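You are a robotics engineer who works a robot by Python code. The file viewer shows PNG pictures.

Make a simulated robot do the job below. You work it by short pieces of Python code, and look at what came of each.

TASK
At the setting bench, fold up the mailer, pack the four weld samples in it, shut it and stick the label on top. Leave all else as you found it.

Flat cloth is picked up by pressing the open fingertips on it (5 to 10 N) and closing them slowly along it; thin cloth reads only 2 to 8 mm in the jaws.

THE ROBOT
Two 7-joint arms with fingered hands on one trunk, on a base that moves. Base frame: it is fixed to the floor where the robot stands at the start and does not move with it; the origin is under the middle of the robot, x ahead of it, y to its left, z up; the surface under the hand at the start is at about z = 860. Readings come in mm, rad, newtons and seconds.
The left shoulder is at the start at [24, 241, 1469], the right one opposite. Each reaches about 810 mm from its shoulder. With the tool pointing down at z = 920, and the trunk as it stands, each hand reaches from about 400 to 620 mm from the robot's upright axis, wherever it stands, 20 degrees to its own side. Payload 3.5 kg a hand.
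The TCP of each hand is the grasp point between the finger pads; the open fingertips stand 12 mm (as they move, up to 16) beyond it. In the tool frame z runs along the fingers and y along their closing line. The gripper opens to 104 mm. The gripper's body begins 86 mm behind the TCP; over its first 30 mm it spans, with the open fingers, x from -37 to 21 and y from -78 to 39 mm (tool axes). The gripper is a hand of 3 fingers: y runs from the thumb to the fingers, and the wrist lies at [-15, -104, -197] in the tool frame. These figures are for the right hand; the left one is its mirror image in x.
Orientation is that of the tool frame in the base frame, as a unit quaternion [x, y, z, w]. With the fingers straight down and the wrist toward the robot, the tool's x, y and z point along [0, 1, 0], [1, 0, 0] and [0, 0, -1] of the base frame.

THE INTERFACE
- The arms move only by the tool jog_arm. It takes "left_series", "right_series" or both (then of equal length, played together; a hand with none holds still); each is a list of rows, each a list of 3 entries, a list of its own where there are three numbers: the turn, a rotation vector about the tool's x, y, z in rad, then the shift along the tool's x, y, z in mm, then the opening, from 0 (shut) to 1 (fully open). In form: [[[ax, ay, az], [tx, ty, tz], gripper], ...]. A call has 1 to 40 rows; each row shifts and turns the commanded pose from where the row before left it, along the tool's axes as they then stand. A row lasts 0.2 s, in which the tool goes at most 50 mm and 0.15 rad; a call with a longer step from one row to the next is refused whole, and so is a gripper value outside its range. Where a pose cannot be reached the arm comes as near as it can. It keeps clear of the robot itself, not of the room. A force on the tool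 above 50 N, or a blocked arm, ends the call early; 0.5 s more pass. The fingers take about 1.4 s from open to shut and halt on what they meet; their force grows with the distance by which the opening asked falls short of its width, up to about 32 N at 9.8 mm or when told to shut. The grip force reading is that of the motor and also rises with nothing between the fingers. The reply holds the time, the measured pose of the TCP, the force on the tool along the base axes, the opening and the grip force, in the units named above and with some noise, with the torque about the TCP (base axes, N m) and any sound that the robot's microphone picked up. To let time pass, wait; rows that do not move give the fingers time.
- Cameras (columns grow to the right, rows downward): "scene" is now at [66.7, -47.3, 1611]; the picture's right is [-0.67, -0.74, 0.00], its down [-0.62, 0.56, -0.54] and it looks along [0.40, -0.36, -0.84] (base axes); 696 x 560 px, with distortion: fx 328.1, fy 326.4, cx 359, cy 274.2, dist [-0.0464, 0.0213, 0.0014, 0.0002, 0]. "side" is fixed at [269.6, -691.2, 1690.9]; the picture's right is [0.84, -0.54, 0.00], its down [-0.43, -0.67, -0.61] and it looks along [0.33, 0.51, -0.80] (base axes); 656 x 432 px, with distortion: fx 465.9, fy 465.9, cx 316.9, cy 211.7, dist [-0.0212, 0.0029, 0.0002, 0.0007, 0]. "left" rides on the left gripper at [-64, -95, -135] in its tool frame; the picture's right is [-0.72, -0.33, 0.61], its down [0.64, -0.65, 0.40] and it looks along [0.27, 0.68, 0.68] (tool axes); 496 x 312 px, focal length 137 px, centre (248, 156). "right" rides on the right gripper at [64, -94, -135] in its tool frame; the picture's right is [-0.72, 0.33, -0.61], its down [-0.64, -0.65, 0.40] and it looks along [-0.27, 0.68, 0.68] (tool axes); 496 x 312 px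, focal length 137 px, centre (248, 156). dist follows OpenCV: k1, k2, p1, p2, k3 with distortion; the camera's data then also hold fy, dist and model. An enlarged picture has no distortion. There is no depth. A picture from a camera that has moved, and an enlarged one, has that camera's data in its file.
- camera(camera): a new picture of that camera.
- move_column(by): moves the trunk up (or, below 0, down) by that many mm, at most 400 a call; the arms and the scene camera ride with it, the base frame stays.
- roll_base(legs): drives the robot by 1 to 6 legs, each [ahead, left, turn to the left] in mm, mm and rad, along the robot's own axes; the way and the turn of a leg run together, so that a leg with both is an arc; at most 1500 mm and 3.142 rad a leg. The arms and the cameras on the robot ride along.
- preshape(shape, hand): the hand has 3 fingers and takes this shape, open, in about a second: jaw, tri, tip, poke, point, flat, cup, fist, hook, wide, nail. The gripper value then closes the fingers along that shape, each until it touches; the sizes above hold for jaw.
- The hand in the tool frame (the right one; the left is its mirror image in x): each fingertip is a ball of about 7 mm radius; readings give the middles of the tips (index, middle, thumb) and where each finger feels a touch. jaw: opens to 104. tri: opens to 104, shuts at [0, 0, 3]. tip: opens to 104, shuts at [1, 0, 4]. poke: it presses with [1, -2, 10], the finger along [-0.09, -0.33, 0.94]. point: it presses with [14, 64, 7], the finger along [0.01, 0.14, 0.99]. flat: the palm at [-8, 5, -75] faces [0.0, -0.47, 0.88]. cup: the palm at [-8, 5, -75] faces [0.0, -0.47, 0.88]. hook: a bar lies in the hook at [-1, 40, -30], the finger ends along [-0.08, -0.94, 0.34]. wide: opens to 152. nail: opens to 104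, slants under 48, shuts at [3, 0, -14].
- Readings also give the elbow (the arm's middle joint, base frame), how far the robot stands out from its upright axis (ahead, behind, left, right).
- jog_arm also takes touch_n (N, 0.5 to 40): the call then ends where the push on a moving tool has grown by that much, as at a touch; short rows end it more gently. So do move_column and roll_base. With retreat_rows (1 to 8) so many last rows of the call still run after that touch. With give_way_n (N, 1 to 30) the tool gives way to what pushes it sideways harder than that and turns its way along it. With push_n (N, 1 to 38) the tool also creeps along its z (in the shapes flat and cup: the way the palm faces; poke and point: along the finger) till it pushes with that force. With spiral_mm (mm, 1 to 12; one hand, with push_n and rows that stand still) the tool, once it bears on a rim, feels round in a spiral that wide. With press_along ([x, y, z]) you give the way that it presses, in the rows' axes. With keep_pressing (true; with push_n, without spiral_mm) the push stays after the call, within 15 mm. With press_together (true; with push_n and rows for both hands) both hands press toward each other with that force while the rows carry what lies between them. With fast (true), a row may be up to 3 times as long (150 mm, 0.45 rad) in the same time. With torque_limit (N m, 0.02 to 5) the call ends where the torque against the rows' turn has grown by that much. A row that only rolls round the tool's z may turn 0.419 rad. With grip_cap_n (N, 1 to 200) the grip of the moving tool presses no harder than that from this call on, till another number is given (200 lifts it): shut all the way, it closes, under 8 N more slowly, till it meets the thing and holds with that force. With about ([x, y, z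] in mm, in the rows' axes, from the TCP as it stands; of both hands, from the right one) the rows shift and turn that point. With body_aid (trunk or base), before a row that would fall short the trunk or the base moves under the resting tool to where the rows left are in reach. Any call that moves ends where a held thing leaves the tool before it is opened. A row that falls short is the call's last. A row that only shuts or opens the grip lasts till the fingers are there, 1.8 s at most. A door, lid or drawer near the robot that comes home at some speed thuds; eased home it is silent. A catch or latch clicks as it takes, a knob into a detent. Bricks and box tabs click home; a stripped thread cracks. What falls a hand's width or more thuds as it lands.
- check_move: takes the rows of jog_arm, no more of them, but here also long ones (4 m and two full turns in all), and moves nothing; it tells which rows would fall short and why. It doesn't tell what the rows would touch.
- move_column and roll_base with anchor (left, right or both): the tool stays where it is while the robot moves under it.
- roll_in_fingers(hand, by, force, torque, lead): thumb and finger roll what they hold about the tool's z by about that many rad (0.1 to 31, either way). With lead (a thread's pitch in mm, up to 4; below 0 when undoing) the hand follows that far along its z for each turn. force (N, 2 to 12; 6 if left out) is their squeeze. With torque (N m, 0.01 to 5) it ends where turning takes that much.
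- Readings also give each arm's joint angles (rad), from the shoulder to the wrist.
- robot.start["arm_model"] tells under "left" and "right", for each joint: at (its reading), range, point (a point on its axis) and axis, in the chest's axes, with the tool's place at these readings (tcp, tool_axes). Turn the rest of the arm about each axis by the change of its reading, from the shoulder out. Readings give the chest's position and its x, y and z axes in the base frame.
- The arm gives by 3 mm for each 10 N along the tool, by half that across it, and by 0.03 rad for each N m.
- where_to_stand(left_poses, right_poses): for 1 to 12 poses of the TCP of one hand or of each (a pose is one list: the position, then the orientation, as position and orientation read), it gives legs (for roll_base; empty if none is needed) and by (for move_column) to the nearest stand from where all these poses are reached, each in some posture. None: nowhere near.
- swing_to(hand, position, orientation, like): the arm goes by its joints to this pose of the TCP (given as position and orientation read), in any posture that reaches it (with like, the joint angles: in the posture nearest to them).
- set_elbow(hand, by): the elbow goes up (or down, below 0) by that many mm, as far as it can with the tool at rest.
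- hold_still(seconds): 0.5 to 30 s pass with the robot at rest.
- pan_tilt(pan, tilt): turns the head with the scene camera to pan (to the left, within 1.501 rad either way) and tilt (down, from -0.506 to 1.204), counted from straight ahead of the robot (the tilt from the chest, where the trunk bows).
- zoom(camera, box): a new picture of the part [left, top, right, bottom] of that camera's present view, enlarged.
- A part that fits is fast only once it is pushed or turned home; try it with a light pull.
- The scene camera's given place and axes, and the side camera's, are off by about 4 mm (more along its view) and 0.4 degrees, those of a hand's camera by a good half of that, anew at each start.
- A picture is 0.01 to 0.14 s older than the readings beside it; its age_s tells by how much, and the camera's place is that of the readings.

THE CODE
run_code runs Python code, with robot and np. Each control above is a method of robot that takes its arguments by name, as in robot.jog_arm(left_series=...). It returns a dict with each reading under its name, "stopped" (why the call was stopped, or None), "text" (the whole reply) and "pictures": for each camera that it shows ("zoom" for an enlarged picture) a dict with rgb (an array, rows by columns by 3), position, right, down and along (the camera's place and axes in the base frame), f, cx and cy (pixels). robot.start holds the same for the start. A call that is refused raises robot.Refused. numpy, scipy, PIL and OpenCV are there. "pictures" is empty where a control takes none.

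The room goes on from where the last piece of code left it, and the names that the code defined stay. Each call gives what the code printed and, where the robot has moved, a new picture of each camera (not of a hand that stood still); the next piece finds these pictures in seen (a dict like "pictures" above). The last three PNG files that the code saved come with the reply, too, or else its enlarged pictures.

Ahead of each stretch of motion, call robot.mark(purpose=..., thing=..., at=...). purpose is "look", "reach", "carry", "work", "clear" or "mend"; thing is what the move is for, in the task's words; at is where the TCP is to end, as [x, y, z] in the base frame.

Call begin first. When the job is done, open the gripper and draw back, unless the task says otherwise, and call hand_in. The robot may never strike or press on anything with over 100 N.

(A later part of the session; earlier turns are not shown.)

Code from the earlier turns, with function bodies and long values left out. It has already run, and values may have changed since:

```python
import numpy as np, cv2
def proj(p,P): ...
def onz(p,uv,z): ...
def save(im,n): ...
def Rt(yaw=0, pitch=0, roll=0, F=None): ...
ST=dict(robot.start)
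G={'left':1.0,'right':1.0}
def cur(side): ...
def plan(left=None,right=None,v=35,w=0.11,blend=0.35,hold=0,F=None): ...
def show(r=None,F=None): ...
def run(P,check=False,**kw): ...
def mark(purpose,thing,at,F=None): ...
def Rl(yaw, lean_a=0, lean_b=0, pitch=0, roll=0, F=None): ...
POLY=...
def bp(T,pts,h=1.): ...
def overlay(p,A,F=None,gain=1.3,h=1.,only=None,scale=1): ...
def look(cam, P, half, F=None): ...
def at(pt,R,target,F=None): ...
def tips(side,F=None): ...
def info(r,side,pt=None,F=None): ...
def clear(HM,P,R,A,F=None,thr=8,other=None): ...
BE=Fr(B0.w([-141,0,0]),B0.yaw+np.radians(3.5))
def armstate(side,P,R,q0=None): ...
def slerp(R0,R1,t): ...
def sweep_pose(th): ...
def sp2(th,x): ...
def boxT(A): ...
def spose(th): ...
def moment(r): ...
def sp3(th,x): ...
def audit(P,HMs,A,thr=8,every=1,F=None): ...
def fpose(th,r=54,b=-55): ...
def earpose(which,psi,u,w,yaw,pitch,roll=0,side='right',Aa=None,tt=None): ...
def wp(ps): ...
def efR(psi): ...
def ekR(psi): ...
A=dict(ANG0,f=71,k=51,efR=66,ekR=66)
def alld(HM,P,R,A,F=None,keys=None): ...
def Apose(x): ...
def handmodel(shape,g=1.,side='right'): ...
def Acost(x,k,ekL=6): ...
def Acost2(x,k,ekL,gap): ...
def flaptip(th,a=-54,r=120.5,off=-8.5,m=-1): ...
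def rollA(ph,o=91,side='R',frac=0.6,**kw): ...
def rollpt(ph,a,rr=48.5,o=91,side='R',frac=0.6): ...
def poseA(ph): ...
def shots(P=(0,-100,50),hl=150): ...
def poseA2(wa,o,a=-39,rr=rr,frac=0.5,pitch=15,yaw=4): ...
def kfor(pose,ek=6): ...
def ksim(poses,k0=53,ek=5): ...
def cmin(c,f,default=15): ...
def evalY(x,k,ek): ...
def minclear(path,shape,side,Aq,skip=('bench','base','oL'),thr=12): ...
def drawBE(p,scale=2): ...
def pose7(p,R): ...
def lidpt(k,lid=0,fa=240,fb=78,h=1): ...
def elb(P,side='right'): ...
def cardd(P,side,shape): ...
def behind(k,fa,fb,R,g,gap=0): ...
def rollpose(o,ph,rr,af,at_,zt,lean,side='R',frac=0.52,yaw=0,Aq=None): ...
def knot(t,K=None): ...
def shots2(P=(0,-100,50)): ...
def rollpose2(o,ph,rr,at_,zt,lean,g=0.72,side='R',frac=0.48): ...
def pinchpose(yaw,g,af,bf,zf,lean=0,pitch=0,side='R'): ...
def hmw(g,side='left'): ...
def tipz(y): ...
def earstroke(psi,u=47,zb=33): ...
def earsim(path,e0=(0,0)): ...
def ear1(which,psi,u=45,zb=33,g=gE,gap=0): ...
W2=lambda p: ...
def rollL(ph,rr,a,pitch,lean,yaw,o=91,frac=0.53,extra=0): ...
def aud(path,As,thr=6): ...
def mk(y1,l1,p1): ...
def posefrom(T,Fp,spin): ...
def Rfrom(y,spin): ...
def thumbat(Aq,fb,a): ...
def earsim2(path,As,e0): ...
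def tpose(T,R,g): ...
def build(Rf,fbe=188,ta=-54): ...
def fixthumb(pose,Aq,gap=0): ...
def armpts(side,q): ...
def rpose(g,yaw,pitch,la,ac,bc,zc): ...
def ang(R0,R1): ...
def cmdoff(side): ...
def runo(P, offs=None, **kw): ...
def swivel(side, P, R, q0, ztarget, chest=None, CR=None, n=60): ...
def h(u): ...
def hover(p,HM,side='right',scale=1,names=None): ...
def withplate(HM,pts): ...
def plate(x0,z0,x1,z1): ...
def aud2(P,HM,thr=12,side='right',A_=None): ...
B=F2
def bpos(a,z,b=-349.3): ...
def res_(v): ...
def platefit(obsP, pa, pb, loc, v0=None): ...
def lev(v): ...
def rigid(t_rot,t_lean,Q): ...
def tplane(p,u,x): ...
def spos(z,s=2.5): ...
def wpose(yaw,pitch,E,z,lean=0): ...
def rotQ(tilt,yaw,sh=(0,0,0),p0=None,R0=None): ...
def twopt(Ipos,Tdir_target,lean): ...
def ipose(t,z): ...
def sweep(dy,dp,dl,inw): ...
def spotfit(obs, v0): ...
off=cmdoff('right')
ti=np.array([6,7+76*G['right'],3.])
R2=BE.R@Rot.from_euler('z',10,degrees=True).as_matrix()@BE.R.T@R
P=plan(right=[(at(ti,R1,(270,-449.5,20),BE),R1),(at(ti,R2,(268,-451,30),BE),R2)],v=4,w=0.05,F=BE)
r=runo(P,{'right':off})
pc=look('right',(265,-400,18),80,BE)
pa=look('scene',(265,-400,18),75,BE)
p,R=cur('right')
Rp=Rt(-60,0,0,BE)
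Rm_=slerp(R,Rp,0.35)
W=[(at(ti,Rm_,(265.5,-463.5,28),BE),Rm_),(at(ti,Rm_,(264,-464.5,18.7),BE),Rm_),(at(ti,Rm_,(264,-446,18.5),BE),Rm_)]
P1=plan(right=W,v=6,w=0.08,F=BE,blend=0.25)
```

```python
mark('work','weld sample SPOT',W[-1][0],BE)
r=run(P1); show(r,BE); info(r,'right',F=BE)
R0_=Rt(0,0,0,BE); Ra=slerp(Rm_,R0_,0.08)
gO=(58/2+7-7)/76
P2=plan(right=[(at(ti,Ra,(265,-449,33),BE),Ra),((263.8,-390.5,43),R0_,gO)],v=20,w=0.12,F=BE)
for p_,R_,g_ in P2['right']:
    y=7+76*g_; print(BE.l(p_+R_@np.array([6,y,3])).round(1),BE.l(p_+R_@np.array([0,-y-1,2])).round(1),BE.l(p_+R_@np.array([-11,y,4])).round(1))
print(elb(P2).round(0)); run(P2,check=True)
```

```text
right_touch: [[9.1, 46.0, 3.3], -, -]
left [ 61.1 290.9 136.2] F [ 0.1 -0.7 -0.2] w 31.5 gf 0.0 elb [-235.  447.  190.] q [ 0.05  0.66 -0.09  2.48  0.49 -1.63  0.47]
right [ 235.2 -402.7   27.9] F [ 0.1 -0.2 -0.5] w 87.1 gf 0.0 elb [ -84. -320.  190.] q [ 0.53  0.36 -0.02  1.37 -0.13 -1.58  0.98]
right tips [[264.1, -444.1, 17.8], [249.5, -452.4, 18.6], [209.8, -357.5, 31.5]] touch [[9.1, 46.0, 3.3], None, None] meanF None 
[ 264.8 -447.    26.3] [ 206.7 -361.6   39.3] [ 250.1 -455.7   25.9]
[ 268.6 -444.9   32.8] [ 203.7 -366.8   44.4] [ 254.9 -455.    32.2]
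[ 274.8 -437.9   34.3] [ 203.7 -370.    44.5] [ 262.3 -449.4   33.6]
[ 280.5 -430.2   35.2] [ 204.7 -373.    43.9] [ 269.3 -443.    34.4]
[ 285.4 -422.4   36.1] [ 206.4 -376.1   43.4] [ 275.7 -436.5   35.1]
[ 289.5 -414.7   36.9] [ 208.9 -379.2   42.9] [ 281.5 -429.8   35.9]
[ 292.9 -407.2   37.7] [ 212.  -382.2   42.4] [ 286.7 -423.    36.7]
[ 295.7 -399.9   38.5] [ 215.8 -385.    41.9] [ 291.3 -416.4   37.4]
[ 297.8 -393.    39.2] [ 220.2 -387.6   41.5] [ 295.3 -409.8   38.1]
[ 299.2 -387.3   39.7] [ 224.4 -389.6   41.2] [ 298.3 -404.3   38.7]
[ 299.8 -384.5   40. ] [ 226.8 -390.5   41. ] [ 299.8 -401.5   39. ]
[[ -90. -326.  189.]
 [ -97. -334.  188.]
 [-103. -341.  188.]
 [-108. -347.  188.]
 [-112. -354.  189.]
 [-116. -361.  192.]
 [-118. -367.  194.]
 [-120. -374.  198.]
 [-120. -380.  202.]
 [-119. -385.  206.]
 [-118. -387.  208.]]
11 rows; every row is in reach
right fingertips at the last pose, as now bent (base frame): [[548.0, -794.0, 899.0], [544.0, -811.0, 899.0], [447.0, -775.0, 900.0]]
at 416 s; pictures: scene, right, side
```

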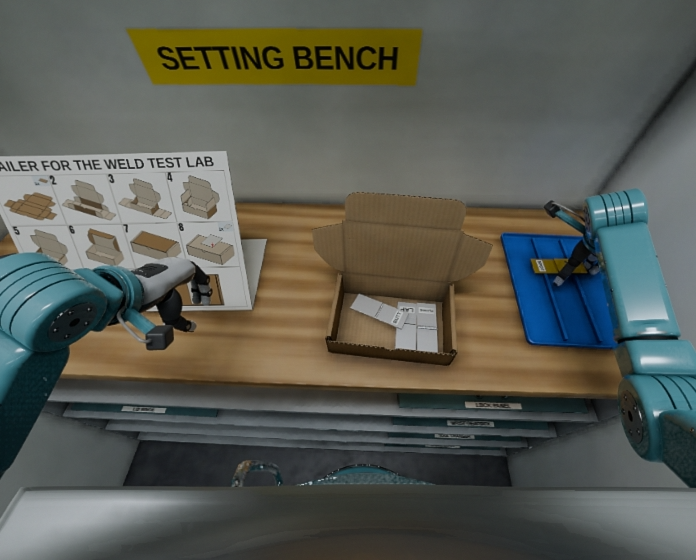

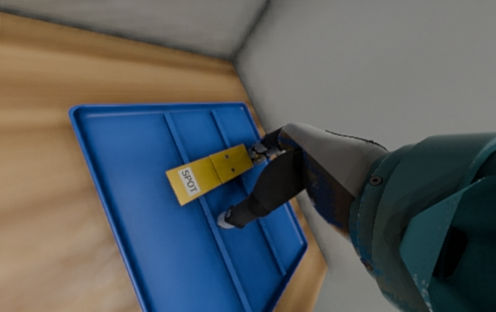

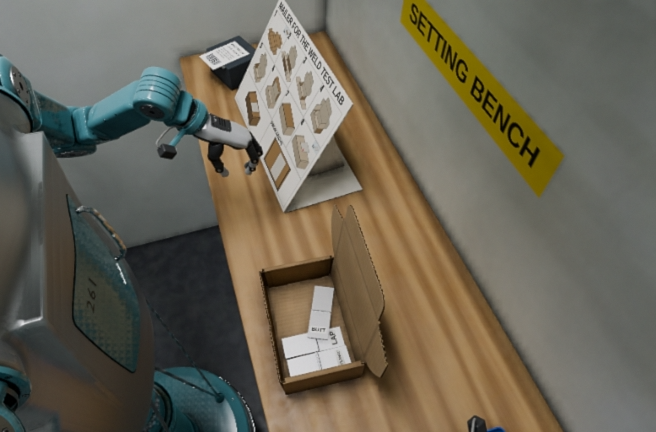

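```python
mark('reach','weld sample SPOT',(263.8,-390.5,20.5),BE)
r=run(P2); show(r,BE); info(r,'right',F=BE)
pc=look('right',(265,-385,18),80,BE); save(pc['rgb'],'c.png')
pa=look('scene',(265,-385,18),75,BE); save(pa['rgb'],'a.png')
pb=look('scene',(0,0,20),130,B); save(overlay(pb,A,only=['base']),'b.png')
```

```text
left [ 61.  290.8 136.2] F [0.7 0.3 0.6] w 31.5 gf 0.1 elb [-235.  447.  190.] q [ 0.05  0.66 -0.09  2.48  0.49 -1.63  0.47]
right [ 263.1 -389.6   42. ] F [-1.1  0.4  0.4] w 58.3 gf 0.1 elb [-119. -388.  206.] q [ 0.43  0.61 -0.06  1.42  0.6  -1.12 -0.01]
right tips [[299.3, -383.1, 38.1], [299.0, -400.3, 38.5], [225.7, -389.8, 38.2]] touch None meanF None
at 419 s; pictures: scene, right, side, c.png, a.png, b.png
```

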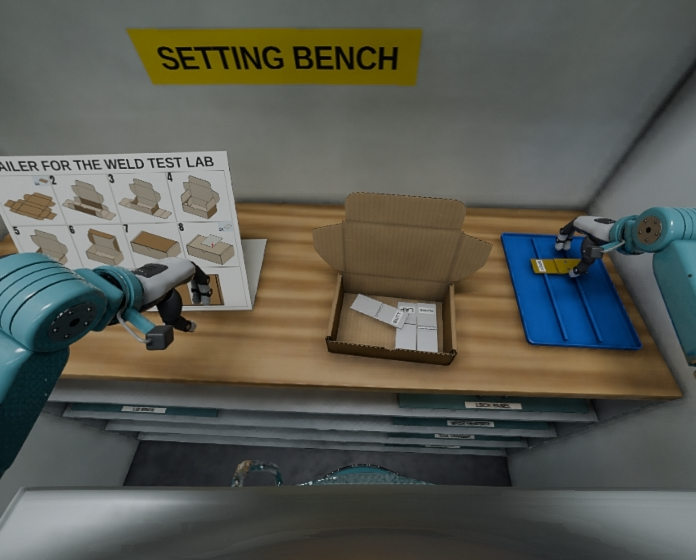

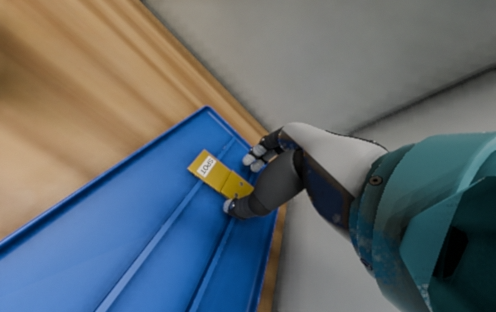

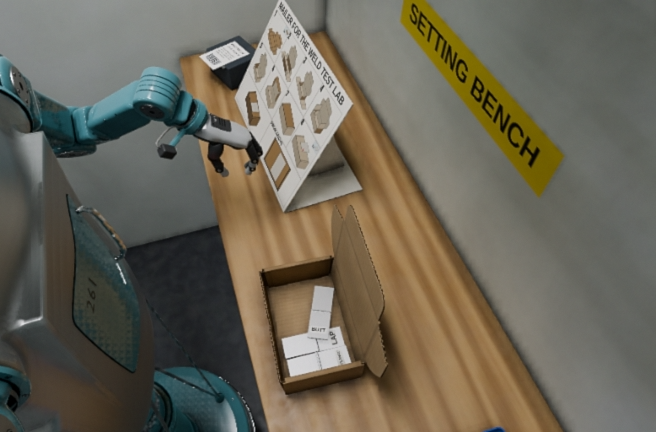

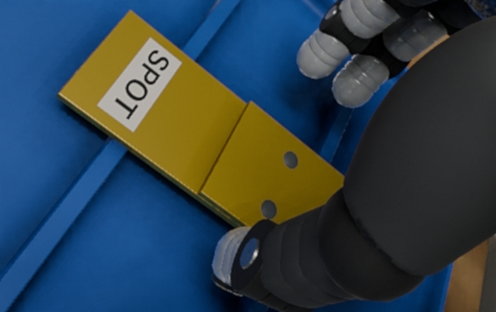

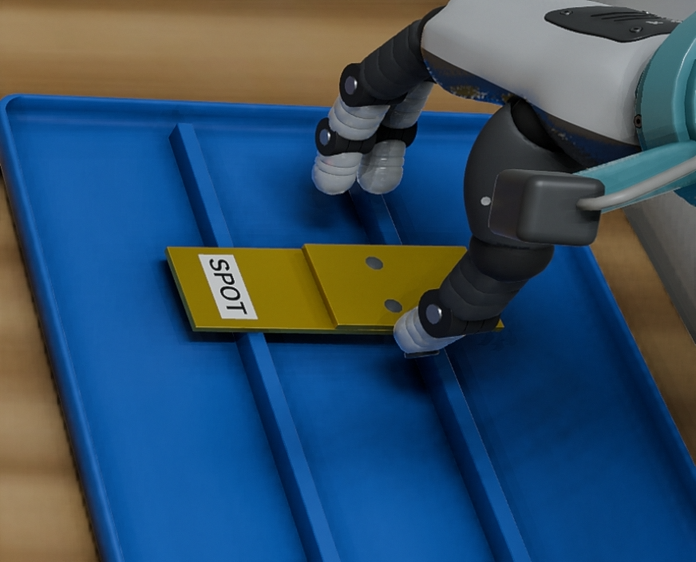

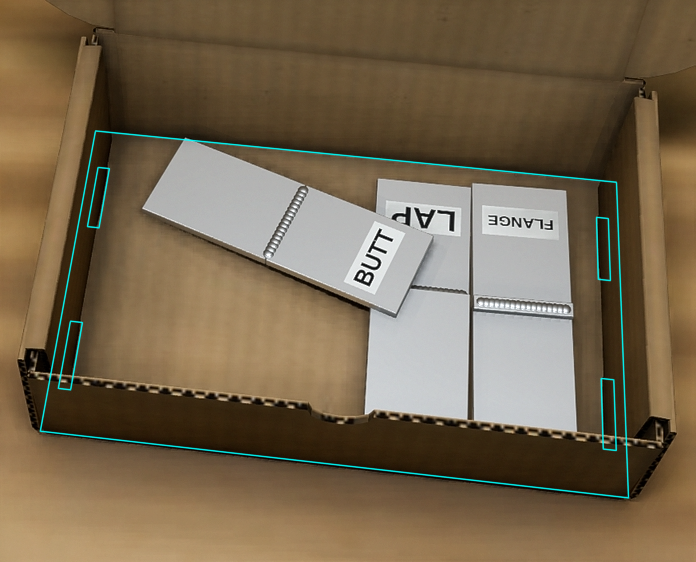

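```python
x=spotfit([(pa,'fl',(168,247)),(pa,'nl',(196,327)),(pa,'nr',(503,326)),(pa,'fs',(304,244)),(pc,'fl',(131,10)),(pc,'nl',(59,94)),(pc,'fs',(251,101)),(pc,'ns',(202,193))],[270,-440,13,0,0,1.57])
for n,uv,z in[('fl',(168,247),16.5),('nl',(196,327),16.5),('nr',(503,326),19.5),('fs',(304,244),19.5)]: print(n,BE.l(onz(pa,uv,860+z)).round(1))
for n,uv,z in[('fl',(131,10),16.5),('nl',(59,94),16.5),('fs',(251,101),19.5),('ns',(202,193),19.5)]: print(n,BE.l(onz(pc,uv,860+z)).round(1))
T=tips('right',BE)
print([proj(pa,BE.w(t)).round(0) for t in T],[proj(pc,BE.w(t)).round(0) for t in T], ST['right_fingertips'])
```

```text
res mm [-0.3  0.1  0.5  0.5  0.4  0.6 -0.  -0.1  0.1 -0.1  0.4 -0.  -0.1 -0.5 -0.1 -0.6]
fl [ 283.1 -327.1   14. ]
nl [ 245.1 -327.8   13.9]
fr [ 285.1 -437.1   16.1]
nr [ 247.1 -437.8   15.9]
fs [ 284.  -377.1   16.6]
ns [ 246.  -377.8   16.4]
axis [-0.019  1.     0.008] yaw 91.1 COM [ 265.2 -387.9   13.4]
fl [ 281.1 -325.9   16.5]
nl [ 243.7 -325.8   16.5]
nr [ 245.1 -434.7   19.5]
fs [ 281.5 -375.    19.5]
fl [ 281.1 -327.    16.5]
nl [ 243.6 -327.5   16.5]
fs [ 281.5 -376.5   19.5]
ns [ 244.  -377.3   19.5]
[array([335., 176.]), array([383., 177.]), array([423., 336.])] [array([316.,  58.]), array([351.,  89.]), array([241., 262.])] [[6.5, 36.2, 4.1], [-10.7, 35.8, 3.8], [0.0, -37.5, 3.5]]
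at 419 s; pictures: none, as the robot has not moved
```

```python
P=plan(right=[((263.4,-388.8,21.0),R0_,48/2/76)],v=9,F=BE)
r=run(P); show(r,BE); info(r,'right',F=BE)
pc=look('right',(264,-385,17),60,BE); save(pc['rgb'],'c.png')
pa=look('scene',(264,-385,17),60,BE); save(pa['rgb'],'a.png')
```

```text
left [ 61.1 290.8 136.2] F [-1.   0.6 -0.2] w 31.5 gf 0.0 elb [-235.  447.  190.] q [ 0.05  0.66 -0.09  2.48  0.49 -1.63  0.47]
right [ 262.9 -390.2   20.9] F [ 0.  -0.1 -0.5] w 44.0 gf 0.1 elb [-119. -382.  203.] q [ 0.43  0.59 -0.07  1.35  0.6  -1.07 -0.04]
right tips [[291.1, -384.2, 16.9], [294.2, -401.1, 16.2], [236.5, -390.3, 19.0]] touch None meanF None
at 420 s; pictures: scene, right, side, c.png, a.png
```

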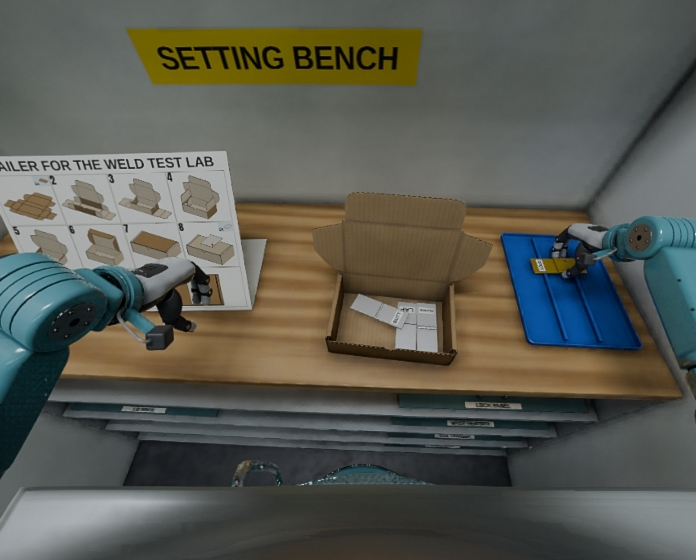

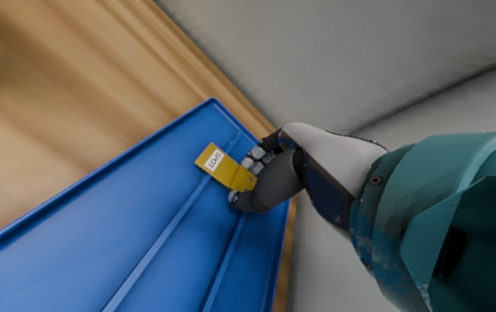

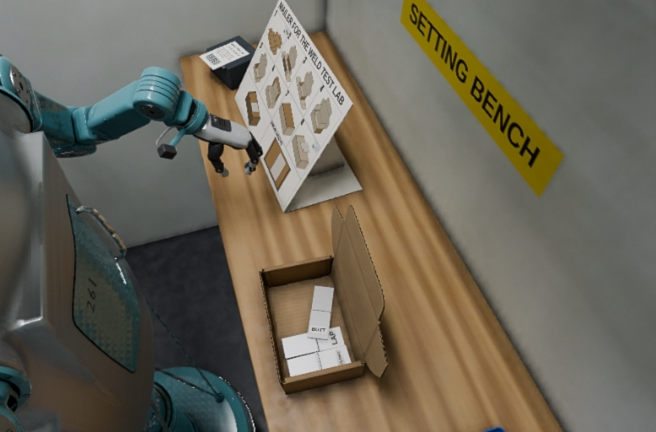

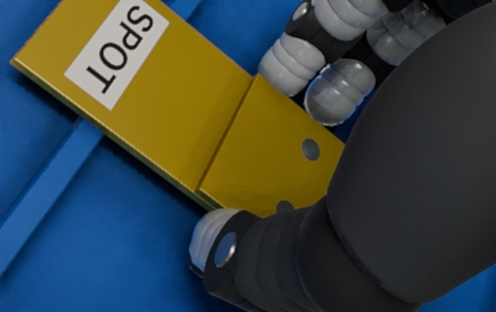

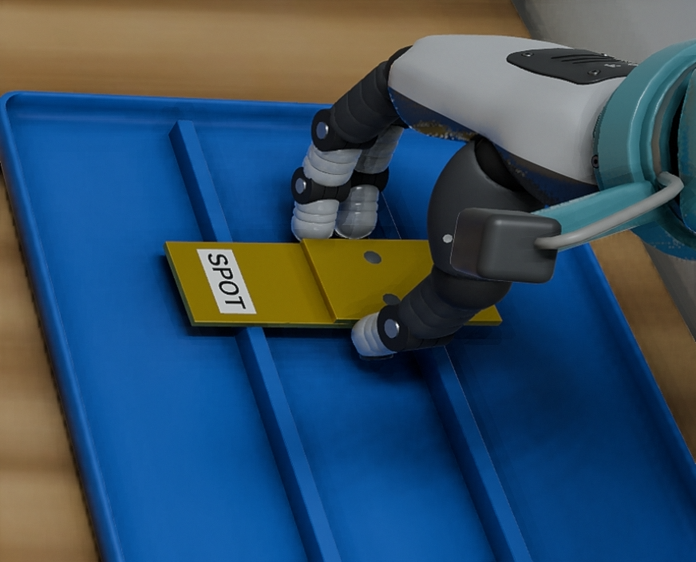

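```python
Rg=Rt(0,2.2,0,BE)
p,R=cur('right'); tgt=BE.w((262.9,-389.8,19.7))
P={'right':[(tgt,Rg,G['right']),(tgt,Rg,G['right']),(tgt,Rg,0.0),(tgt,Rg,0.0),(tgt,Rg,0.0)]}
r=run(P,grip_cap_n=9); show(r,BE); info(r,'right',F=BE); print(ST['right_fingertips'])
pc=look('right',(264,-385,17),60,BE); save(pc['rgb'],'c.png')
pa=look('scene',(264,-385,17),60,BE); save(pa['rgb'],'a.png')
```

```text
left_mean force: [-0.03, -0.02, -0.03]
   right_mean force: [-0.14, 0.05, 0.04]
   right_touch: [[5.2, 18.3, 3.7], [-10.7, 19.0, 3.0], [0.1, -20.4, 2.5]]
left [ 61.1 290.9 136.2] F [-0.3  0.   0.4] w 31.5 gf 0.1 elb [-235.  447.  190.] q [ 0.05  0.66 -0.09  2.48  0.49 -1.63  0.47]
right [ 264.6 -390.1   21.1] F [ 0.   0.  -0.6] w 33.5 gf 9.1 elb [-127. -378.  205.] q [ 0.4   0.59 -0.06  1.37  0.6  -1.03 -0.04]
right tips [[287.6, -383.7, 17.3], [289.3, -401.0, 18.7], [239.4, -390.6, 17.2]] touch [[5.2, 18.3, 3.7], [-10.7, 19.0, 3.0], [0.1, -20.4, 2.5]] meanF [-0.15  0.01  0.04] 
[[6.4, 22.9, 4.6], [-10.9, 24.6, 3.2], [-0.6, -25.3, 3.0]]
at 422 s; pictures: scene, right, side, c.png, a.png
```

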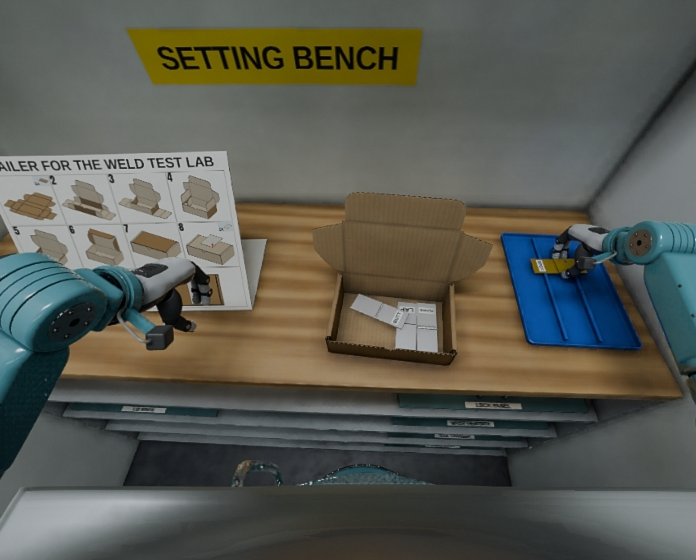

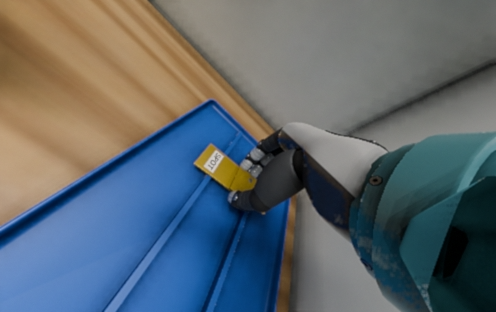

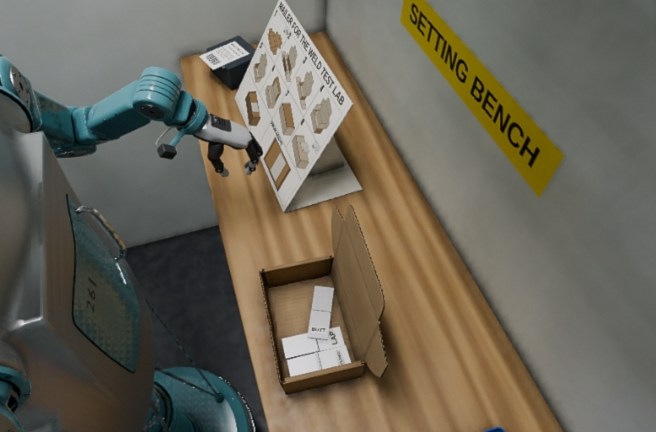

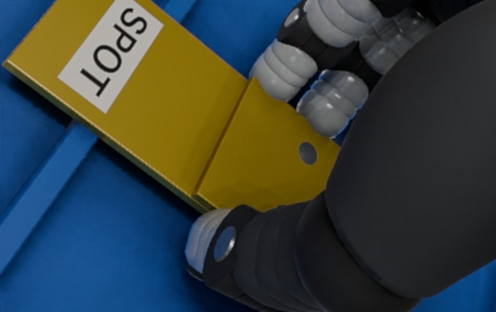

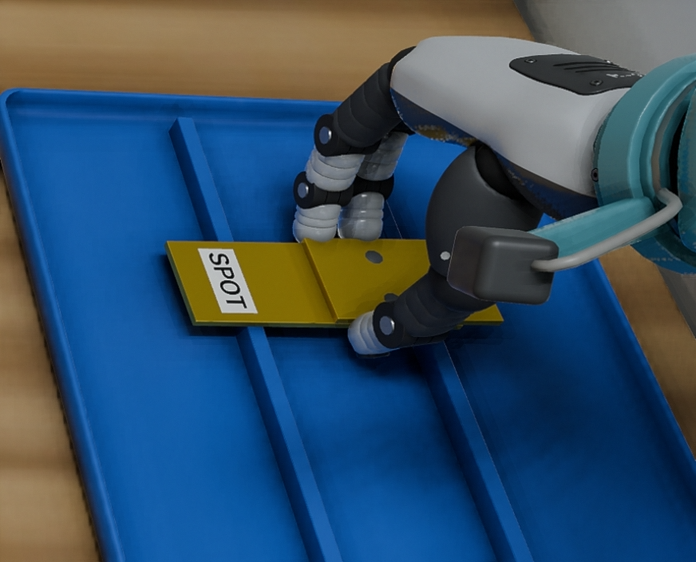

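```python
mark('carry','weld sample SPOT',(3,35,18),B)
p,R=cur('right'); l=BE.l(p)
P=plan(right=[(l+[0,2,22],R)],v=7,F=BE,hold=2)
r=run(P); show(r,BE); info(r,'right',F=BE); print(ST['right_fingertips'])
pc=look('right',(264,-385,39),60,BE); save(pc['rgb'],'c.png')
pa=look('scene',(264,-385,39),70,BE); save(pa['rgb'],'a.png')
```

```text
left_mean force: [-0.24, 0.0, 0.08]
   right_mean force: [0.11, -0.03, -1.2]
   right_touch: [[5.4, 17.9, 3.9], [-10.9, 18.3, 2.5], [-0.6, -20.0, 2.4]]
left [ 61.2 290.8 136.2] F [ 0.5 -0.1  0.1] w 31.5 gf 0.0 elb [-235.  447.  190.] q [ 0.05  0.66 -0.09  2.48  0.49 -1.63  0.47]
right [ 263.6 -388.2   41.8] F [-0.3 -0.8 -2. ] w 33.5 gf 8.8 elb [-121. -389.  204.] q [ 0.41  0.61 -0.05  1.43  0.61 -1.09 -0.01]
right tips [[286.6, -381.8, 38.0], [288.3, -399.1, 39.4], [238.4, -388.7, 37.9]] touch [[5.4, 17.9, 3.9], [-10.9, 18.3, 2.5], [-0.6, -20.0, 2.4]] meanF [ 0.11 -0.   -1.2 ] 
[[6.4, 22.9, 4.6], [-10.9, 24.6, 3.2], [-0.6, -25.3, 3.0]]
at 423 s; pictures: scene, right, side, c.png, a.png
```

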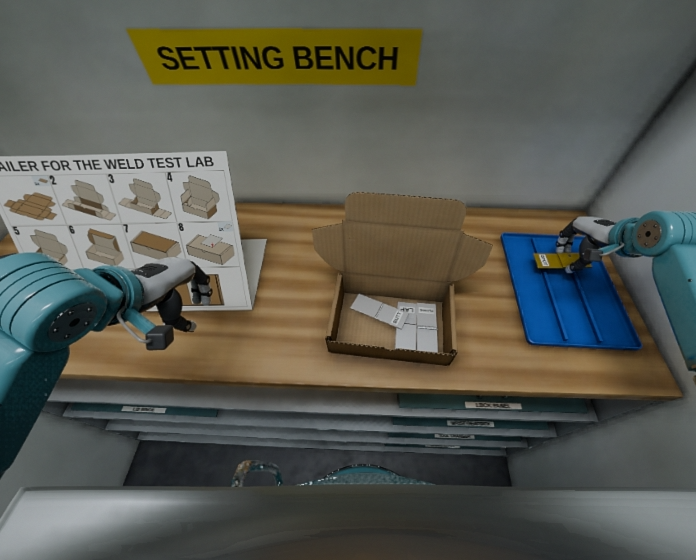

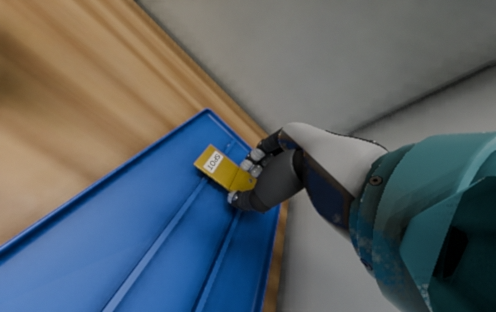

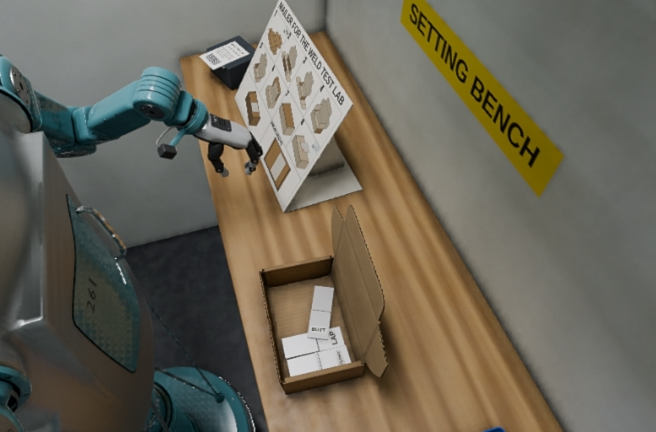

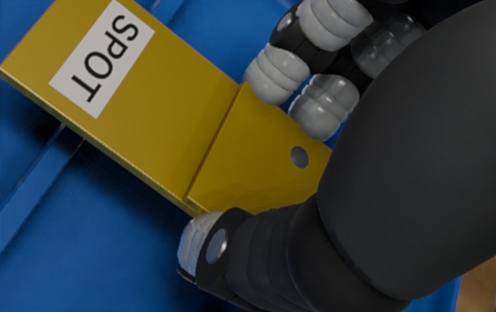

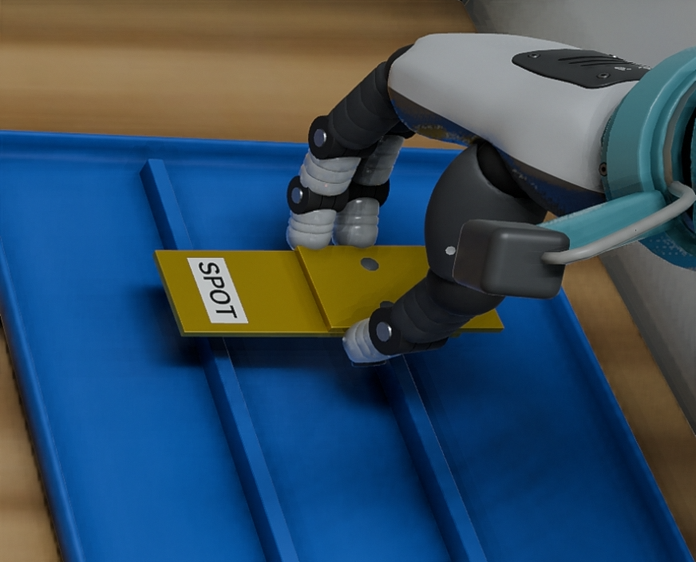

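```python
pts=[(x_,y_,7) for x_ in np.linspace(-47,63,8) for y_ in(-19,0,19)]
HMp=withplate(handmodel('jaw',0.33,'right'),pts)
p,R=cur('right'); print(B.l(p))
Rb=Rt(0,2.2,0,B)
Rc=Rt(12,2.2,0,B)
W=[((120,-330,75),slerp(R,Rb,0.4)),((10,-205,108),Rb),((-8,-90,108),Rb),((-3,5,92),Rb),((0,12,55),Rb),((0,12,32),Rb)]
P=plan(right=W,v=30,F=B)
aud2(P,HMp,thr=18)
run(P,check=True)
```

```text
[ 177.7389 -356.3495   41.8   ]
[ 167. -352.   48.] 0 [ 0.37  0.61 -0.03  1.51  0.59 -1.12  0.04] [-134. -388.  201.] {}
[ 147. -343.   59.] 0 [ 0.3   0.62 -0.01  1.65  0.57 -1.18  0.11] [-151. -392.  196.] {}
[ 125. -330.   72.] 0 [ 0.23  0.63  0.02  1.79  0.54 -1.24  0.19] [-168. -395.  192.] {}
[ 104. -312.   80.] 0 [ 0.17  0.62  0.02  1.92  0.49 -1.31  0.26] [-181. -392.  187.] {}
[  85. -291.   85.] 0 [ 0.13  0.59  0.01  2.03  0.44 -1.36  0.33] [-190. -386.  181.] {}
[  67. -269.   91.] 0 [ 0.1   0.57 -0.02  2.13  0.38 -1.43  0.39] [-197. -379.  175.] {}
[  48. -248.   97.] 0 [ 0.08  0.54 -0.06  2.22  0.32 -1.49  0.44] [-203. -370.  169.] {}
[  30. -227.  102.] 0 [ 0.07  0.5  -0.11  2.3   0.25 -1.56  0.49] [-207. -361.  163.] {}
[  15. -202.  106.] 0 [ 0.08  0.46 -0.18  2.36  0.16 -1.62  0.53] [-206. -347.  156.] {}
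[   6. -175.  108.] 0 [ 0.1   0.41 -0.28  2.39  0.07 -1.68  0.57] [-200. -330.  150.] {}
[   1. -146.  108.] 0 [ 0.14  0.35 -0.37  2.38 -0.02 -1.72  0.59] [-191. -311.  144.] {}
[  -4. -118.  108.] 0 [ 0.17  0.29 -0.47  2.36 -0.1  -1.76  0.62] [-182. -290.  140.] {}
[ -6. -89. 107.] 0 [ 0.2   0.22 -0.55  2.32 -0.18 -1.78  0.64] [-174. -269.  137.] {}
[ -6. -61. 103.] 0 [ 0.23  0.16 -0.63  2.26 -0.24 -1.79  0.67] [-167. -248.  136.] {}
[ -5. -32.  98.] 0 [ 0.26  0.1  -0.69  2.18 -0.3  -1.78  0.7 ] [-160. -228.  136.] {}
[-3. -4. 93.] 0 [ 0.29  0.04 -0.74  2.1  -0.34 -1.77  0.73] [-154. -208.  138.] {}
[-1.  9. 69.] 0 [ 0.27  0.03 -0.76  2.01 -0.36 -1.68  0.78] [-159. -204.  137.] {}
[-0. 12. 45.] 0 [ 0.25  0.04 -0.77  1.95 -0.37 -1.61  0.81] [-166. -208.  135.] {'middle/lid': 15.8}
[ 0. 12. 32.] 0 [ 0.24  0.05 -0.78  1.92 -0.38 -1.56  0.83] [-169. -210.  134.] {'middle/k': 14.6, 'middle/lid': 14.6}
19 rows; every row is in reach
right fingertips at the last pose, as now bent (base frame): [[481.0, -379.0, 888.0], [476.0, -396.0, 889.0], [434.0, -369.0, 887.0]]
at 423 s; pictures: scene, side
```

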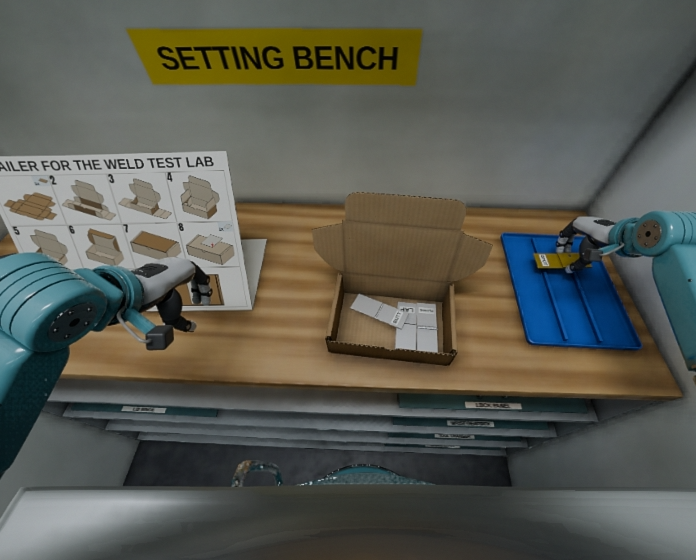

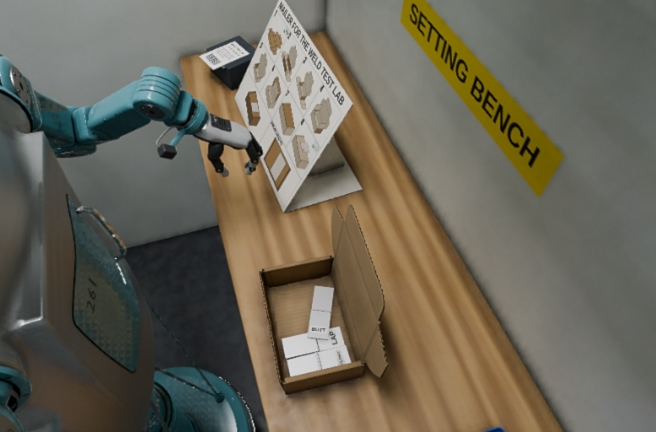

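```python
W=[((120,-330,75),slerp(R,Rb,0.4)),((10,-205,108),Rb),((-8,-90,108),Rb),((-4,8,92),Rb),((-3,15,55),Rb),((-3,15,32),Rb)]
mark('carry','weld sample SPOT',(-3,15,20),B)
P=plan(right=W,v=26,F=B)
r=run(P); show(r); info(r,'right')
if not r['stopped'] and r.get('right_touch'):
    P=plan(right=[((-3,15,13),Rb)],v=3.5,F=B)
    r=run(P,touch_n=2.5); show(r); info(r,'right')
pb=look('scene',(0,0,20),130,B); save(pb['rgb'],'b.png')
pa=look('side',(0,0,20),130,B); save(pa['rgb'],'a.png')
```

```text
right_touch: [[6.4, 17.8, 4.3], [-11.1, 18.9, 3.4], [-0.3, -20.5, 3.0]]
left [-82.3 302.7 136.2] F [-0.  -0.5 -0.2] w 31.5 gf 0.1 elb [-391.  433.  190.] q [ 0.05  0.66 -0.09  2.48  0.49 -1.63  0.47]
right [-3.7 17.2 30.1] F [-0.   0.4 -1.6] w 34.2 gf 8.8 elb [-262. -217.  132.] q [ 0.26  0.06 -0.82  1.91 -0.37 -1.58  0.88]
right tips [[19.4, 23.5, 26.5], [21.0, 6.2, 28.0], [-28.8, 16.6, 26.0]] touch [[6.4, 17.8, 4.3], [-11.1, 18.9, 3.4], [-0.3, -20.5, 3.0]] meanF None 
STOPPED: stopped in row 6 (right hand): the force on the tool changed by as much as was asked; the commanded pose now lies on the row's line, as far along as the tool got
   right_touch: [[5.7, 19.5, 4.7], [-10.5, 20.1, 5.8], [0.0, -20.1, 3.0]]
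left [-82.5 302.7 136.2] F [0.1 0.3 0.6] w 31.5 gf 0.0 elb [-396.  430.  187.] q [ 0.05  0.66 -0.09  2.48  0.49 -1.63  0.47]
right [-1.9 15.8 21.2] F [-1.2 -0.2  0.3] w 33.8 gf 8.8 elb [-264. -223.  135.] q [ 0.26  0.07 -0.82  1.89 -0.37 -1.55  0.89]
right tips [[21.2, 22.1, 17.6], [21.9, 4.1, 17.9], [-27.0, 15.2, 17.1]] touch [[5.7, 19.5, 4.7], [-10.5, 20.1, 5.8], [0.0, -20.1, 3.0]] meanF None
at 430 s; pictures: scene, right, side, b.png, a.png
```

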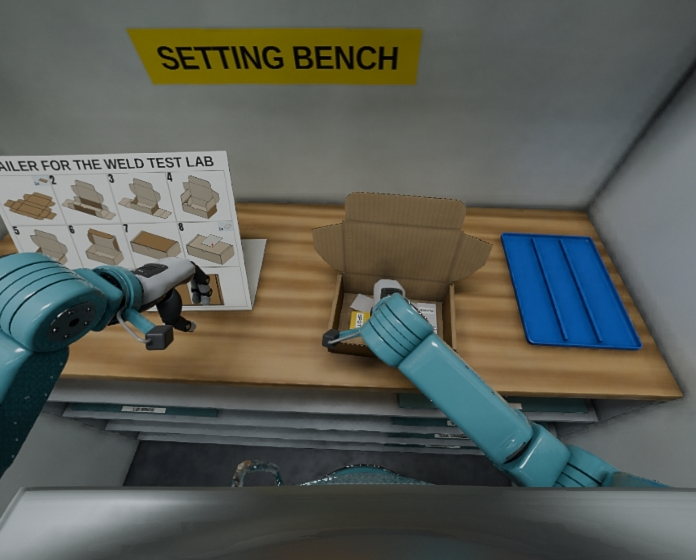

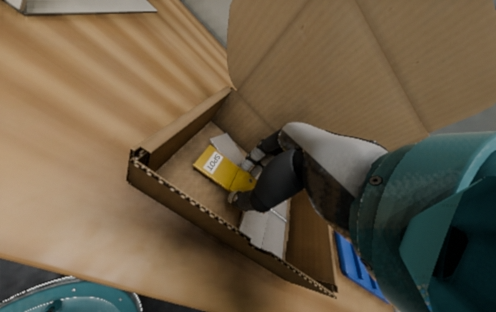

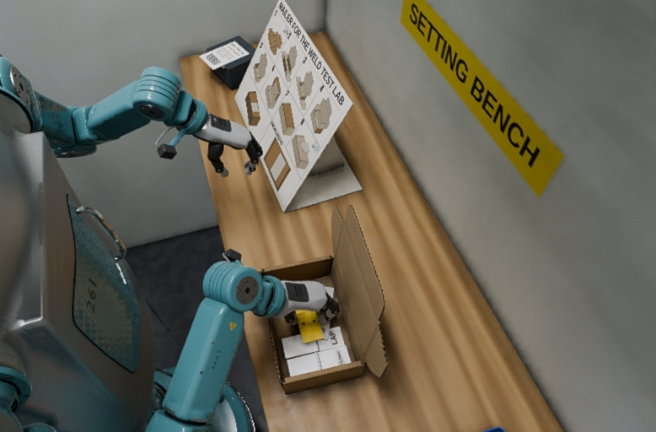

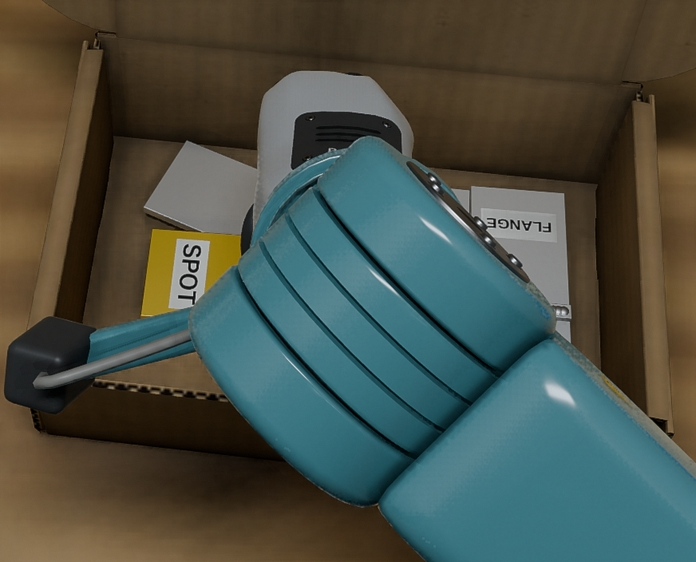

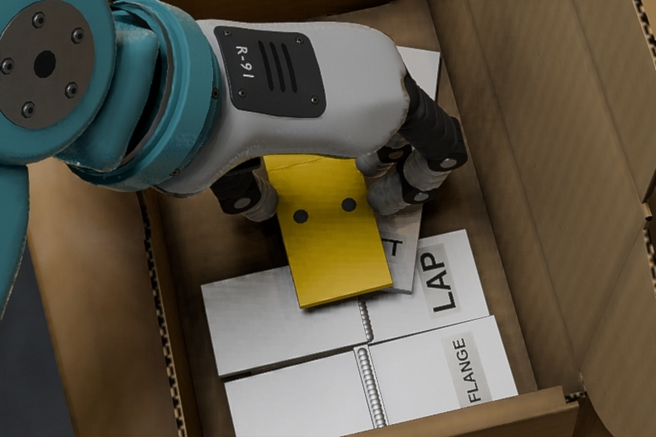

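```python
print({k:round(float(v),1) for k,v in A.items()}); print({k:np.round(v,1).tolist() for k,v in POLY.items()})
pa=look('scene',(40,0,130),230,B); pb=look('side',(40,0,130),230,B)
save(overlay(pa,A),'a.png'); save(overlay(pb,A),'b.png')
```

```text
{'f': 84.0, 'k': 84.5, 'lid': 0.0, 'tuck': 0.0, 'efL': 90.0, 'efR': 90.0, 'ekL': 90.0, 'ekR': 90.0, 'oL': 90.0, 'oR': 90.0, 'sL': 90.0, 'sR': 90.0, 'iL': 90.0, 'iR': 90.0, 'dL': 0.0, 'dR': 0.0, 'tp': 0.0, 'tr': 0.0, 'tz': 0.0}
{'base': [[-66.5, -107.5], [-66.5, 107.5], [66.5, 107.5], [66.5, -107.5]], 'f': [[-66.5, -104.5], [-66.5, 104.5], [-129.5, 104.5], [-129.5, 11.0], [-122.0, 7.5], [-119.0, 0.0], [-122.0, -7.5], [-129.5, -11.0], [-129.5, -104.5]], 'k': [[66.5, -104.5], [66.5, 104.5], [129.3, 104.5], [129.3, -104.5]], 'lid': [[129.3, -97.0], [129.3, 97.0], [259.0, 97.0], [259.0, -97.0]], 'tuck': [[259.0, -92.0], [259.0, 92.0], [296.0, 92.0], [305.0, 89.0], [313.0, 81.0], [316.5, 70.0], [316.5, -70.0], [313.0, -81.0], [305.0, -89.0], [296.0, -92.0]], 'ekL': [[70.0, 104.5], [70.0, 163.0], [74.0, 166.7], [112.0, 166.7], [125.0, 141.5], [127.3, 104.5]], 'efL': [[-70.0, 104.5], [-70.0, 163.0], [-74.0, 166.7], [-112.0, 166.7], [-125.0, 141.5], [-127.3, 104.5]], 'oL': [[-67.0, 107.5], [-68.0, 171.5], [68.0, 171.5], [67.0, 107.5]], 'sL': [[-63.7, 171.5], [-63.5, 177.7], [63.5, 177.7], [63.7, 171.5]], 'iL': [[-63.5, 177.7], [-61.0, 238.7], [-48.0, 238.7], [-46.0, 241.7], [-24.0, 241.7], [-22.0, 238.7], [22.0, 238.7], [24.0, 241.7], [46.0, 241.7], [48.0, 238.7], [61.0, 238.7], [63.5, 177.7]], 'dL': [[132.0, 97.0], [133.5, 105.0], [138.0, 114.0], [146.0, 123.0], [158.0, 133.0], [172.0, 142.0], [187.0, 150.5], [234.0, 150.5], [252.5, 97.0]], 'ekR': [[70.0, -104.5], [70.0, -163.0], [74.0, -166.7], [112.0, -166.7], [125.0, -141.5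], [127.3, -104.5]], 'efR': [[-70.0, -104.5], [-70.0, -163.0], [-74.0, -166.7], [-112.0, -166.7], [-125.0, -141.5], [-127.3, -104.5]], 'oR': [[-67.0, -107.5], [-68.0, -171.5], [68.0, -171.5], [67.0, -107.5]], 'sR': [[-63.7, -171.5], [-63.5, -177.7], [63.5, -177.7], [63.7, -171.5]], 'iR': [[-63.5, -177.7], [-61.0, -238.7], [-48.0, -238.7], [-46.0, -241.7], [-24.0, -241.7], [-22.0, -238.7], [22.0, -238.7], [24.0, -241.7], [46.0, -241.7], [48.0, -238.7], [61.0, -238.7], [63.5, -177.7]], 'dR': [[132.0, -97.0], [133.5, -105.0], [138.0, -114.0], [146.0, -123.0], [158.0, -133.0], [172.0, -142.0], [187.0, -150.5], [234.0, -150.5], [252.5, -97.0]]}
at 430 s; pictures: a.png, b.png
```

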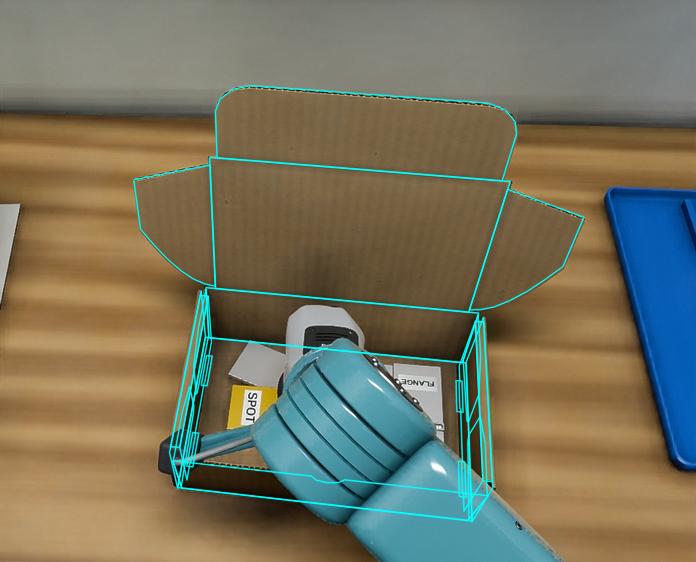

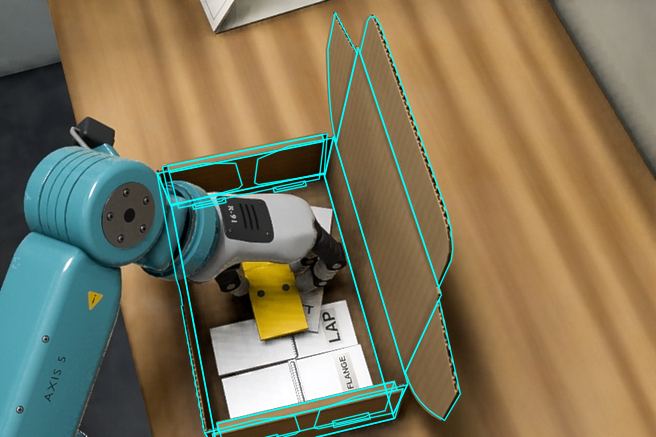

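```python
def pw(key,A_,fa,fb,hh): return bp(boxT(A_)[key],[(fa,fb)],hh)[0]
def flapball(side,phi,x,s,A_=None,rad=7):
    A_=dict(A_ or A); k='dL' if side=='left' else 'dR'; A_[k]=phi; sg=1 if side=='left' else -1
    return pw(k,A_,129.3+x,sg*(97+s),-rad)
def tuckball(tau,s,b,A_=None,rad=7): return pw('tuck',dict(A_ or A,tuck=tau),259+s,b,-rad)
def tipi(side,g,shape='wide'):
    y=(7+76*g) if shape=='wide' else 7.5+52*g
    return np.array([6 if side=='right' else -6,y,3.5])
def HMg(side,g): return handmodel('jaw',min(1,round((7+76*g-7.5)/52,2)),side)
for phi in(0,30,60,90,100): print(phi,flapball('left',phi,85,44).round(1),tuckball(phi,45,-55).round(1))
print(pw('lid',A,129.3+85,60,9).round(1))
gL=0.45
for yaw,la,lb in[(-40,0,15),(-30,0,20),(-45,10,15),(-20,0,25),(-45,-5,10)]:
    R=Rl(yaw,la,lb); print(yaw,la,lb); q=None
    for phi in(0,25,50,75,100):
        p=B.w(at(tipi('left',gL),R,flapball('left',phi,88,44))); q,e,el=armstate('left',p,R,q)
        print('  ',phi,round(e),q.round(2),clear(HMg('left',gL),p,R,dict(A,dL=phi),thr=8))
```

```text
0 [ 88.6 141.  147.4] [ 97.2 -55.  236.6]
30 [ 65.7 139.1 149.6] [ 73.6 -55.  236.9]
60 [ 46.7 125.9 151.4] [ 53.  -55.  225.3]
90 [ 36.9 105.  152.3] [ 40.9 -55.  204.9]
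100 [ 36.2  97.2 152.4] [ 39.5 -55.  197.1]
[ 72.7  60.  148.9]
-40 0 15
   0 0 [ 0.6   0.45 -0.41  1.8   1.04 -1.31 -0.16] {'index/dL': -2.0, 'indextip/dL': -0.4}
   25 0 [ 0.55  0.48 -0.4   1.89  1.03 -1.32 -0.12] {'index/dL': -0.4, 'indextip/dL': -0.5}
   50 0 [ 0.51  0.49 -0.4   1.97  1.01 -1.33 -0.07] {'index/dL': 0.2, 'indextip/dL': -0.5}
   75 0 [ 0.49  0.48 -0.43  2.03  0.97 -1.34 -0.02] {'index/dL': 0.4, 'indextip/dL': -0.5}
   100 0 [ 0.5   0.44 -0.46  2.05  0.91 -1.35  0.02] {'index/dL': 0.4, 'indextip/dL': -0.6, 'middle/dL': 6.9}
-30 0 20
   0 0 [ 0.52  0.42 -0.36  1.87  0.94 -1.29  0.02] {'index/dL': -1.8, 'indextip/dL': -0.4}
   25 0 [ 0.47  0.44 -0.34  1.95  0.94 -1.31  0.06] {'index/dL': 0.2, 'indextip/dL': -0.4}
   50 0 [ 0.43  0.45 -0.35  2.03  0.91 -1.32  0.1 ] {'index/dL': 0.9, 'indextip/dL': -0.5}
   75 0 [ 0.41  0.43 -0.37  2.09  0.86 -1.33  0.15] {'index/dL': 1.2, 'indextip/dL': -0.5}
   100 0 [ 0.41  0.4  -0.41  2.11  0.81 -1.34  0.19] {'index/dL': 1.1, 'indextip/dL': -0.6}
-45 10 15
   0 0 [ 0.53  0.53 -0.44  1.84  1.09 -1.11 -0.35] {'index/dL': -5.4, 'indextip/dL': -0.4}
   25 0 [ 0.48  0.56 -0.43  1.93  1.08 -1.11 -0.31] {'index/dL': -3.5, 'indextip/dL': -0.5}
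   50 0 [ 0.44  0.57 -0.43  2.01  1.04 -1.12 -0.25] {'index/dL': -1.2, 'indextip/dL': -0.5}
   75 0 [ 0.42  0.55 -0.45  2.06  0.98 -1.13 -0.2 ] {'index/dL': 0.1, 'indextip/dL': -0.5}
   100 0 [ 0.43  0.52 -0.48  2.09  0.92 -1.14 -0.15] {'index/dL': 0.6, 'indextip/dL': -0.6, 'middle/dL': 5.8}
-20 0 25
   0 0 [ 0.45  0.37 -0.31  1.93  0.84 -1.31  0.21] {'index/dL': -1.5, 'indextip/dL': -0.4, 'middletip/dL': 6.8}
   25 0 [ 0.4   0.39 -0.29  2.01  0.84 -1.32  0.24] {'index/dL': 0.6, 'indextip/dL': -0.4}
   50 0 [ 0.36  0.39 -0.3   2.08  0.81 -1.34  0.28] {'index/dL': 1.5, 'indextip/dL': -0.5}
   75 0 [ 0.34  0.38 -0.33  2.14  0.76 -1.35  0.32] {'index/dL': 1.9, 'indextip/dL': -0.5}
   100 0 [ 0.34  0.34 -0.37  2.16  0.71 -1.36  0.35] {'index/dL': 1.8, 'indextip/dL': -0.5}
-45 -5 10
   0 0 [ 0.71  0.42 -0.46  1.7   1.06 -1.44 -0.21] {'index/dL': -0.5, 'indextip/dL': -0.4}
   25 0 [ 0.67  0.45 -0.45  1.8   1.07 -1.45 -0.17] {'index/dL': 0.0, 'indextip/dL': -0.5}
   50 0 [ 0.63  0.46 -0.45  1.88  1.05 -1.47 -0.12] {'index/dL': 0.1, 'indextip/dL': -0.5}
   75 0 [ 0.61  0.45 -0.47  1.94  1.02 -1.47 -0.06] {'index/dL': -0.1, 'indextip/dL': -0.5}
   100 0 [ 0.61  0.42 -0.5   1.96  0.97 -1.48 -0.02] {'index/dL': -0.3, 'indextip/dL': -0.6, 'middle/dL': 4.2}
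at 430 s; pictures: none, as the robot has not moved
```

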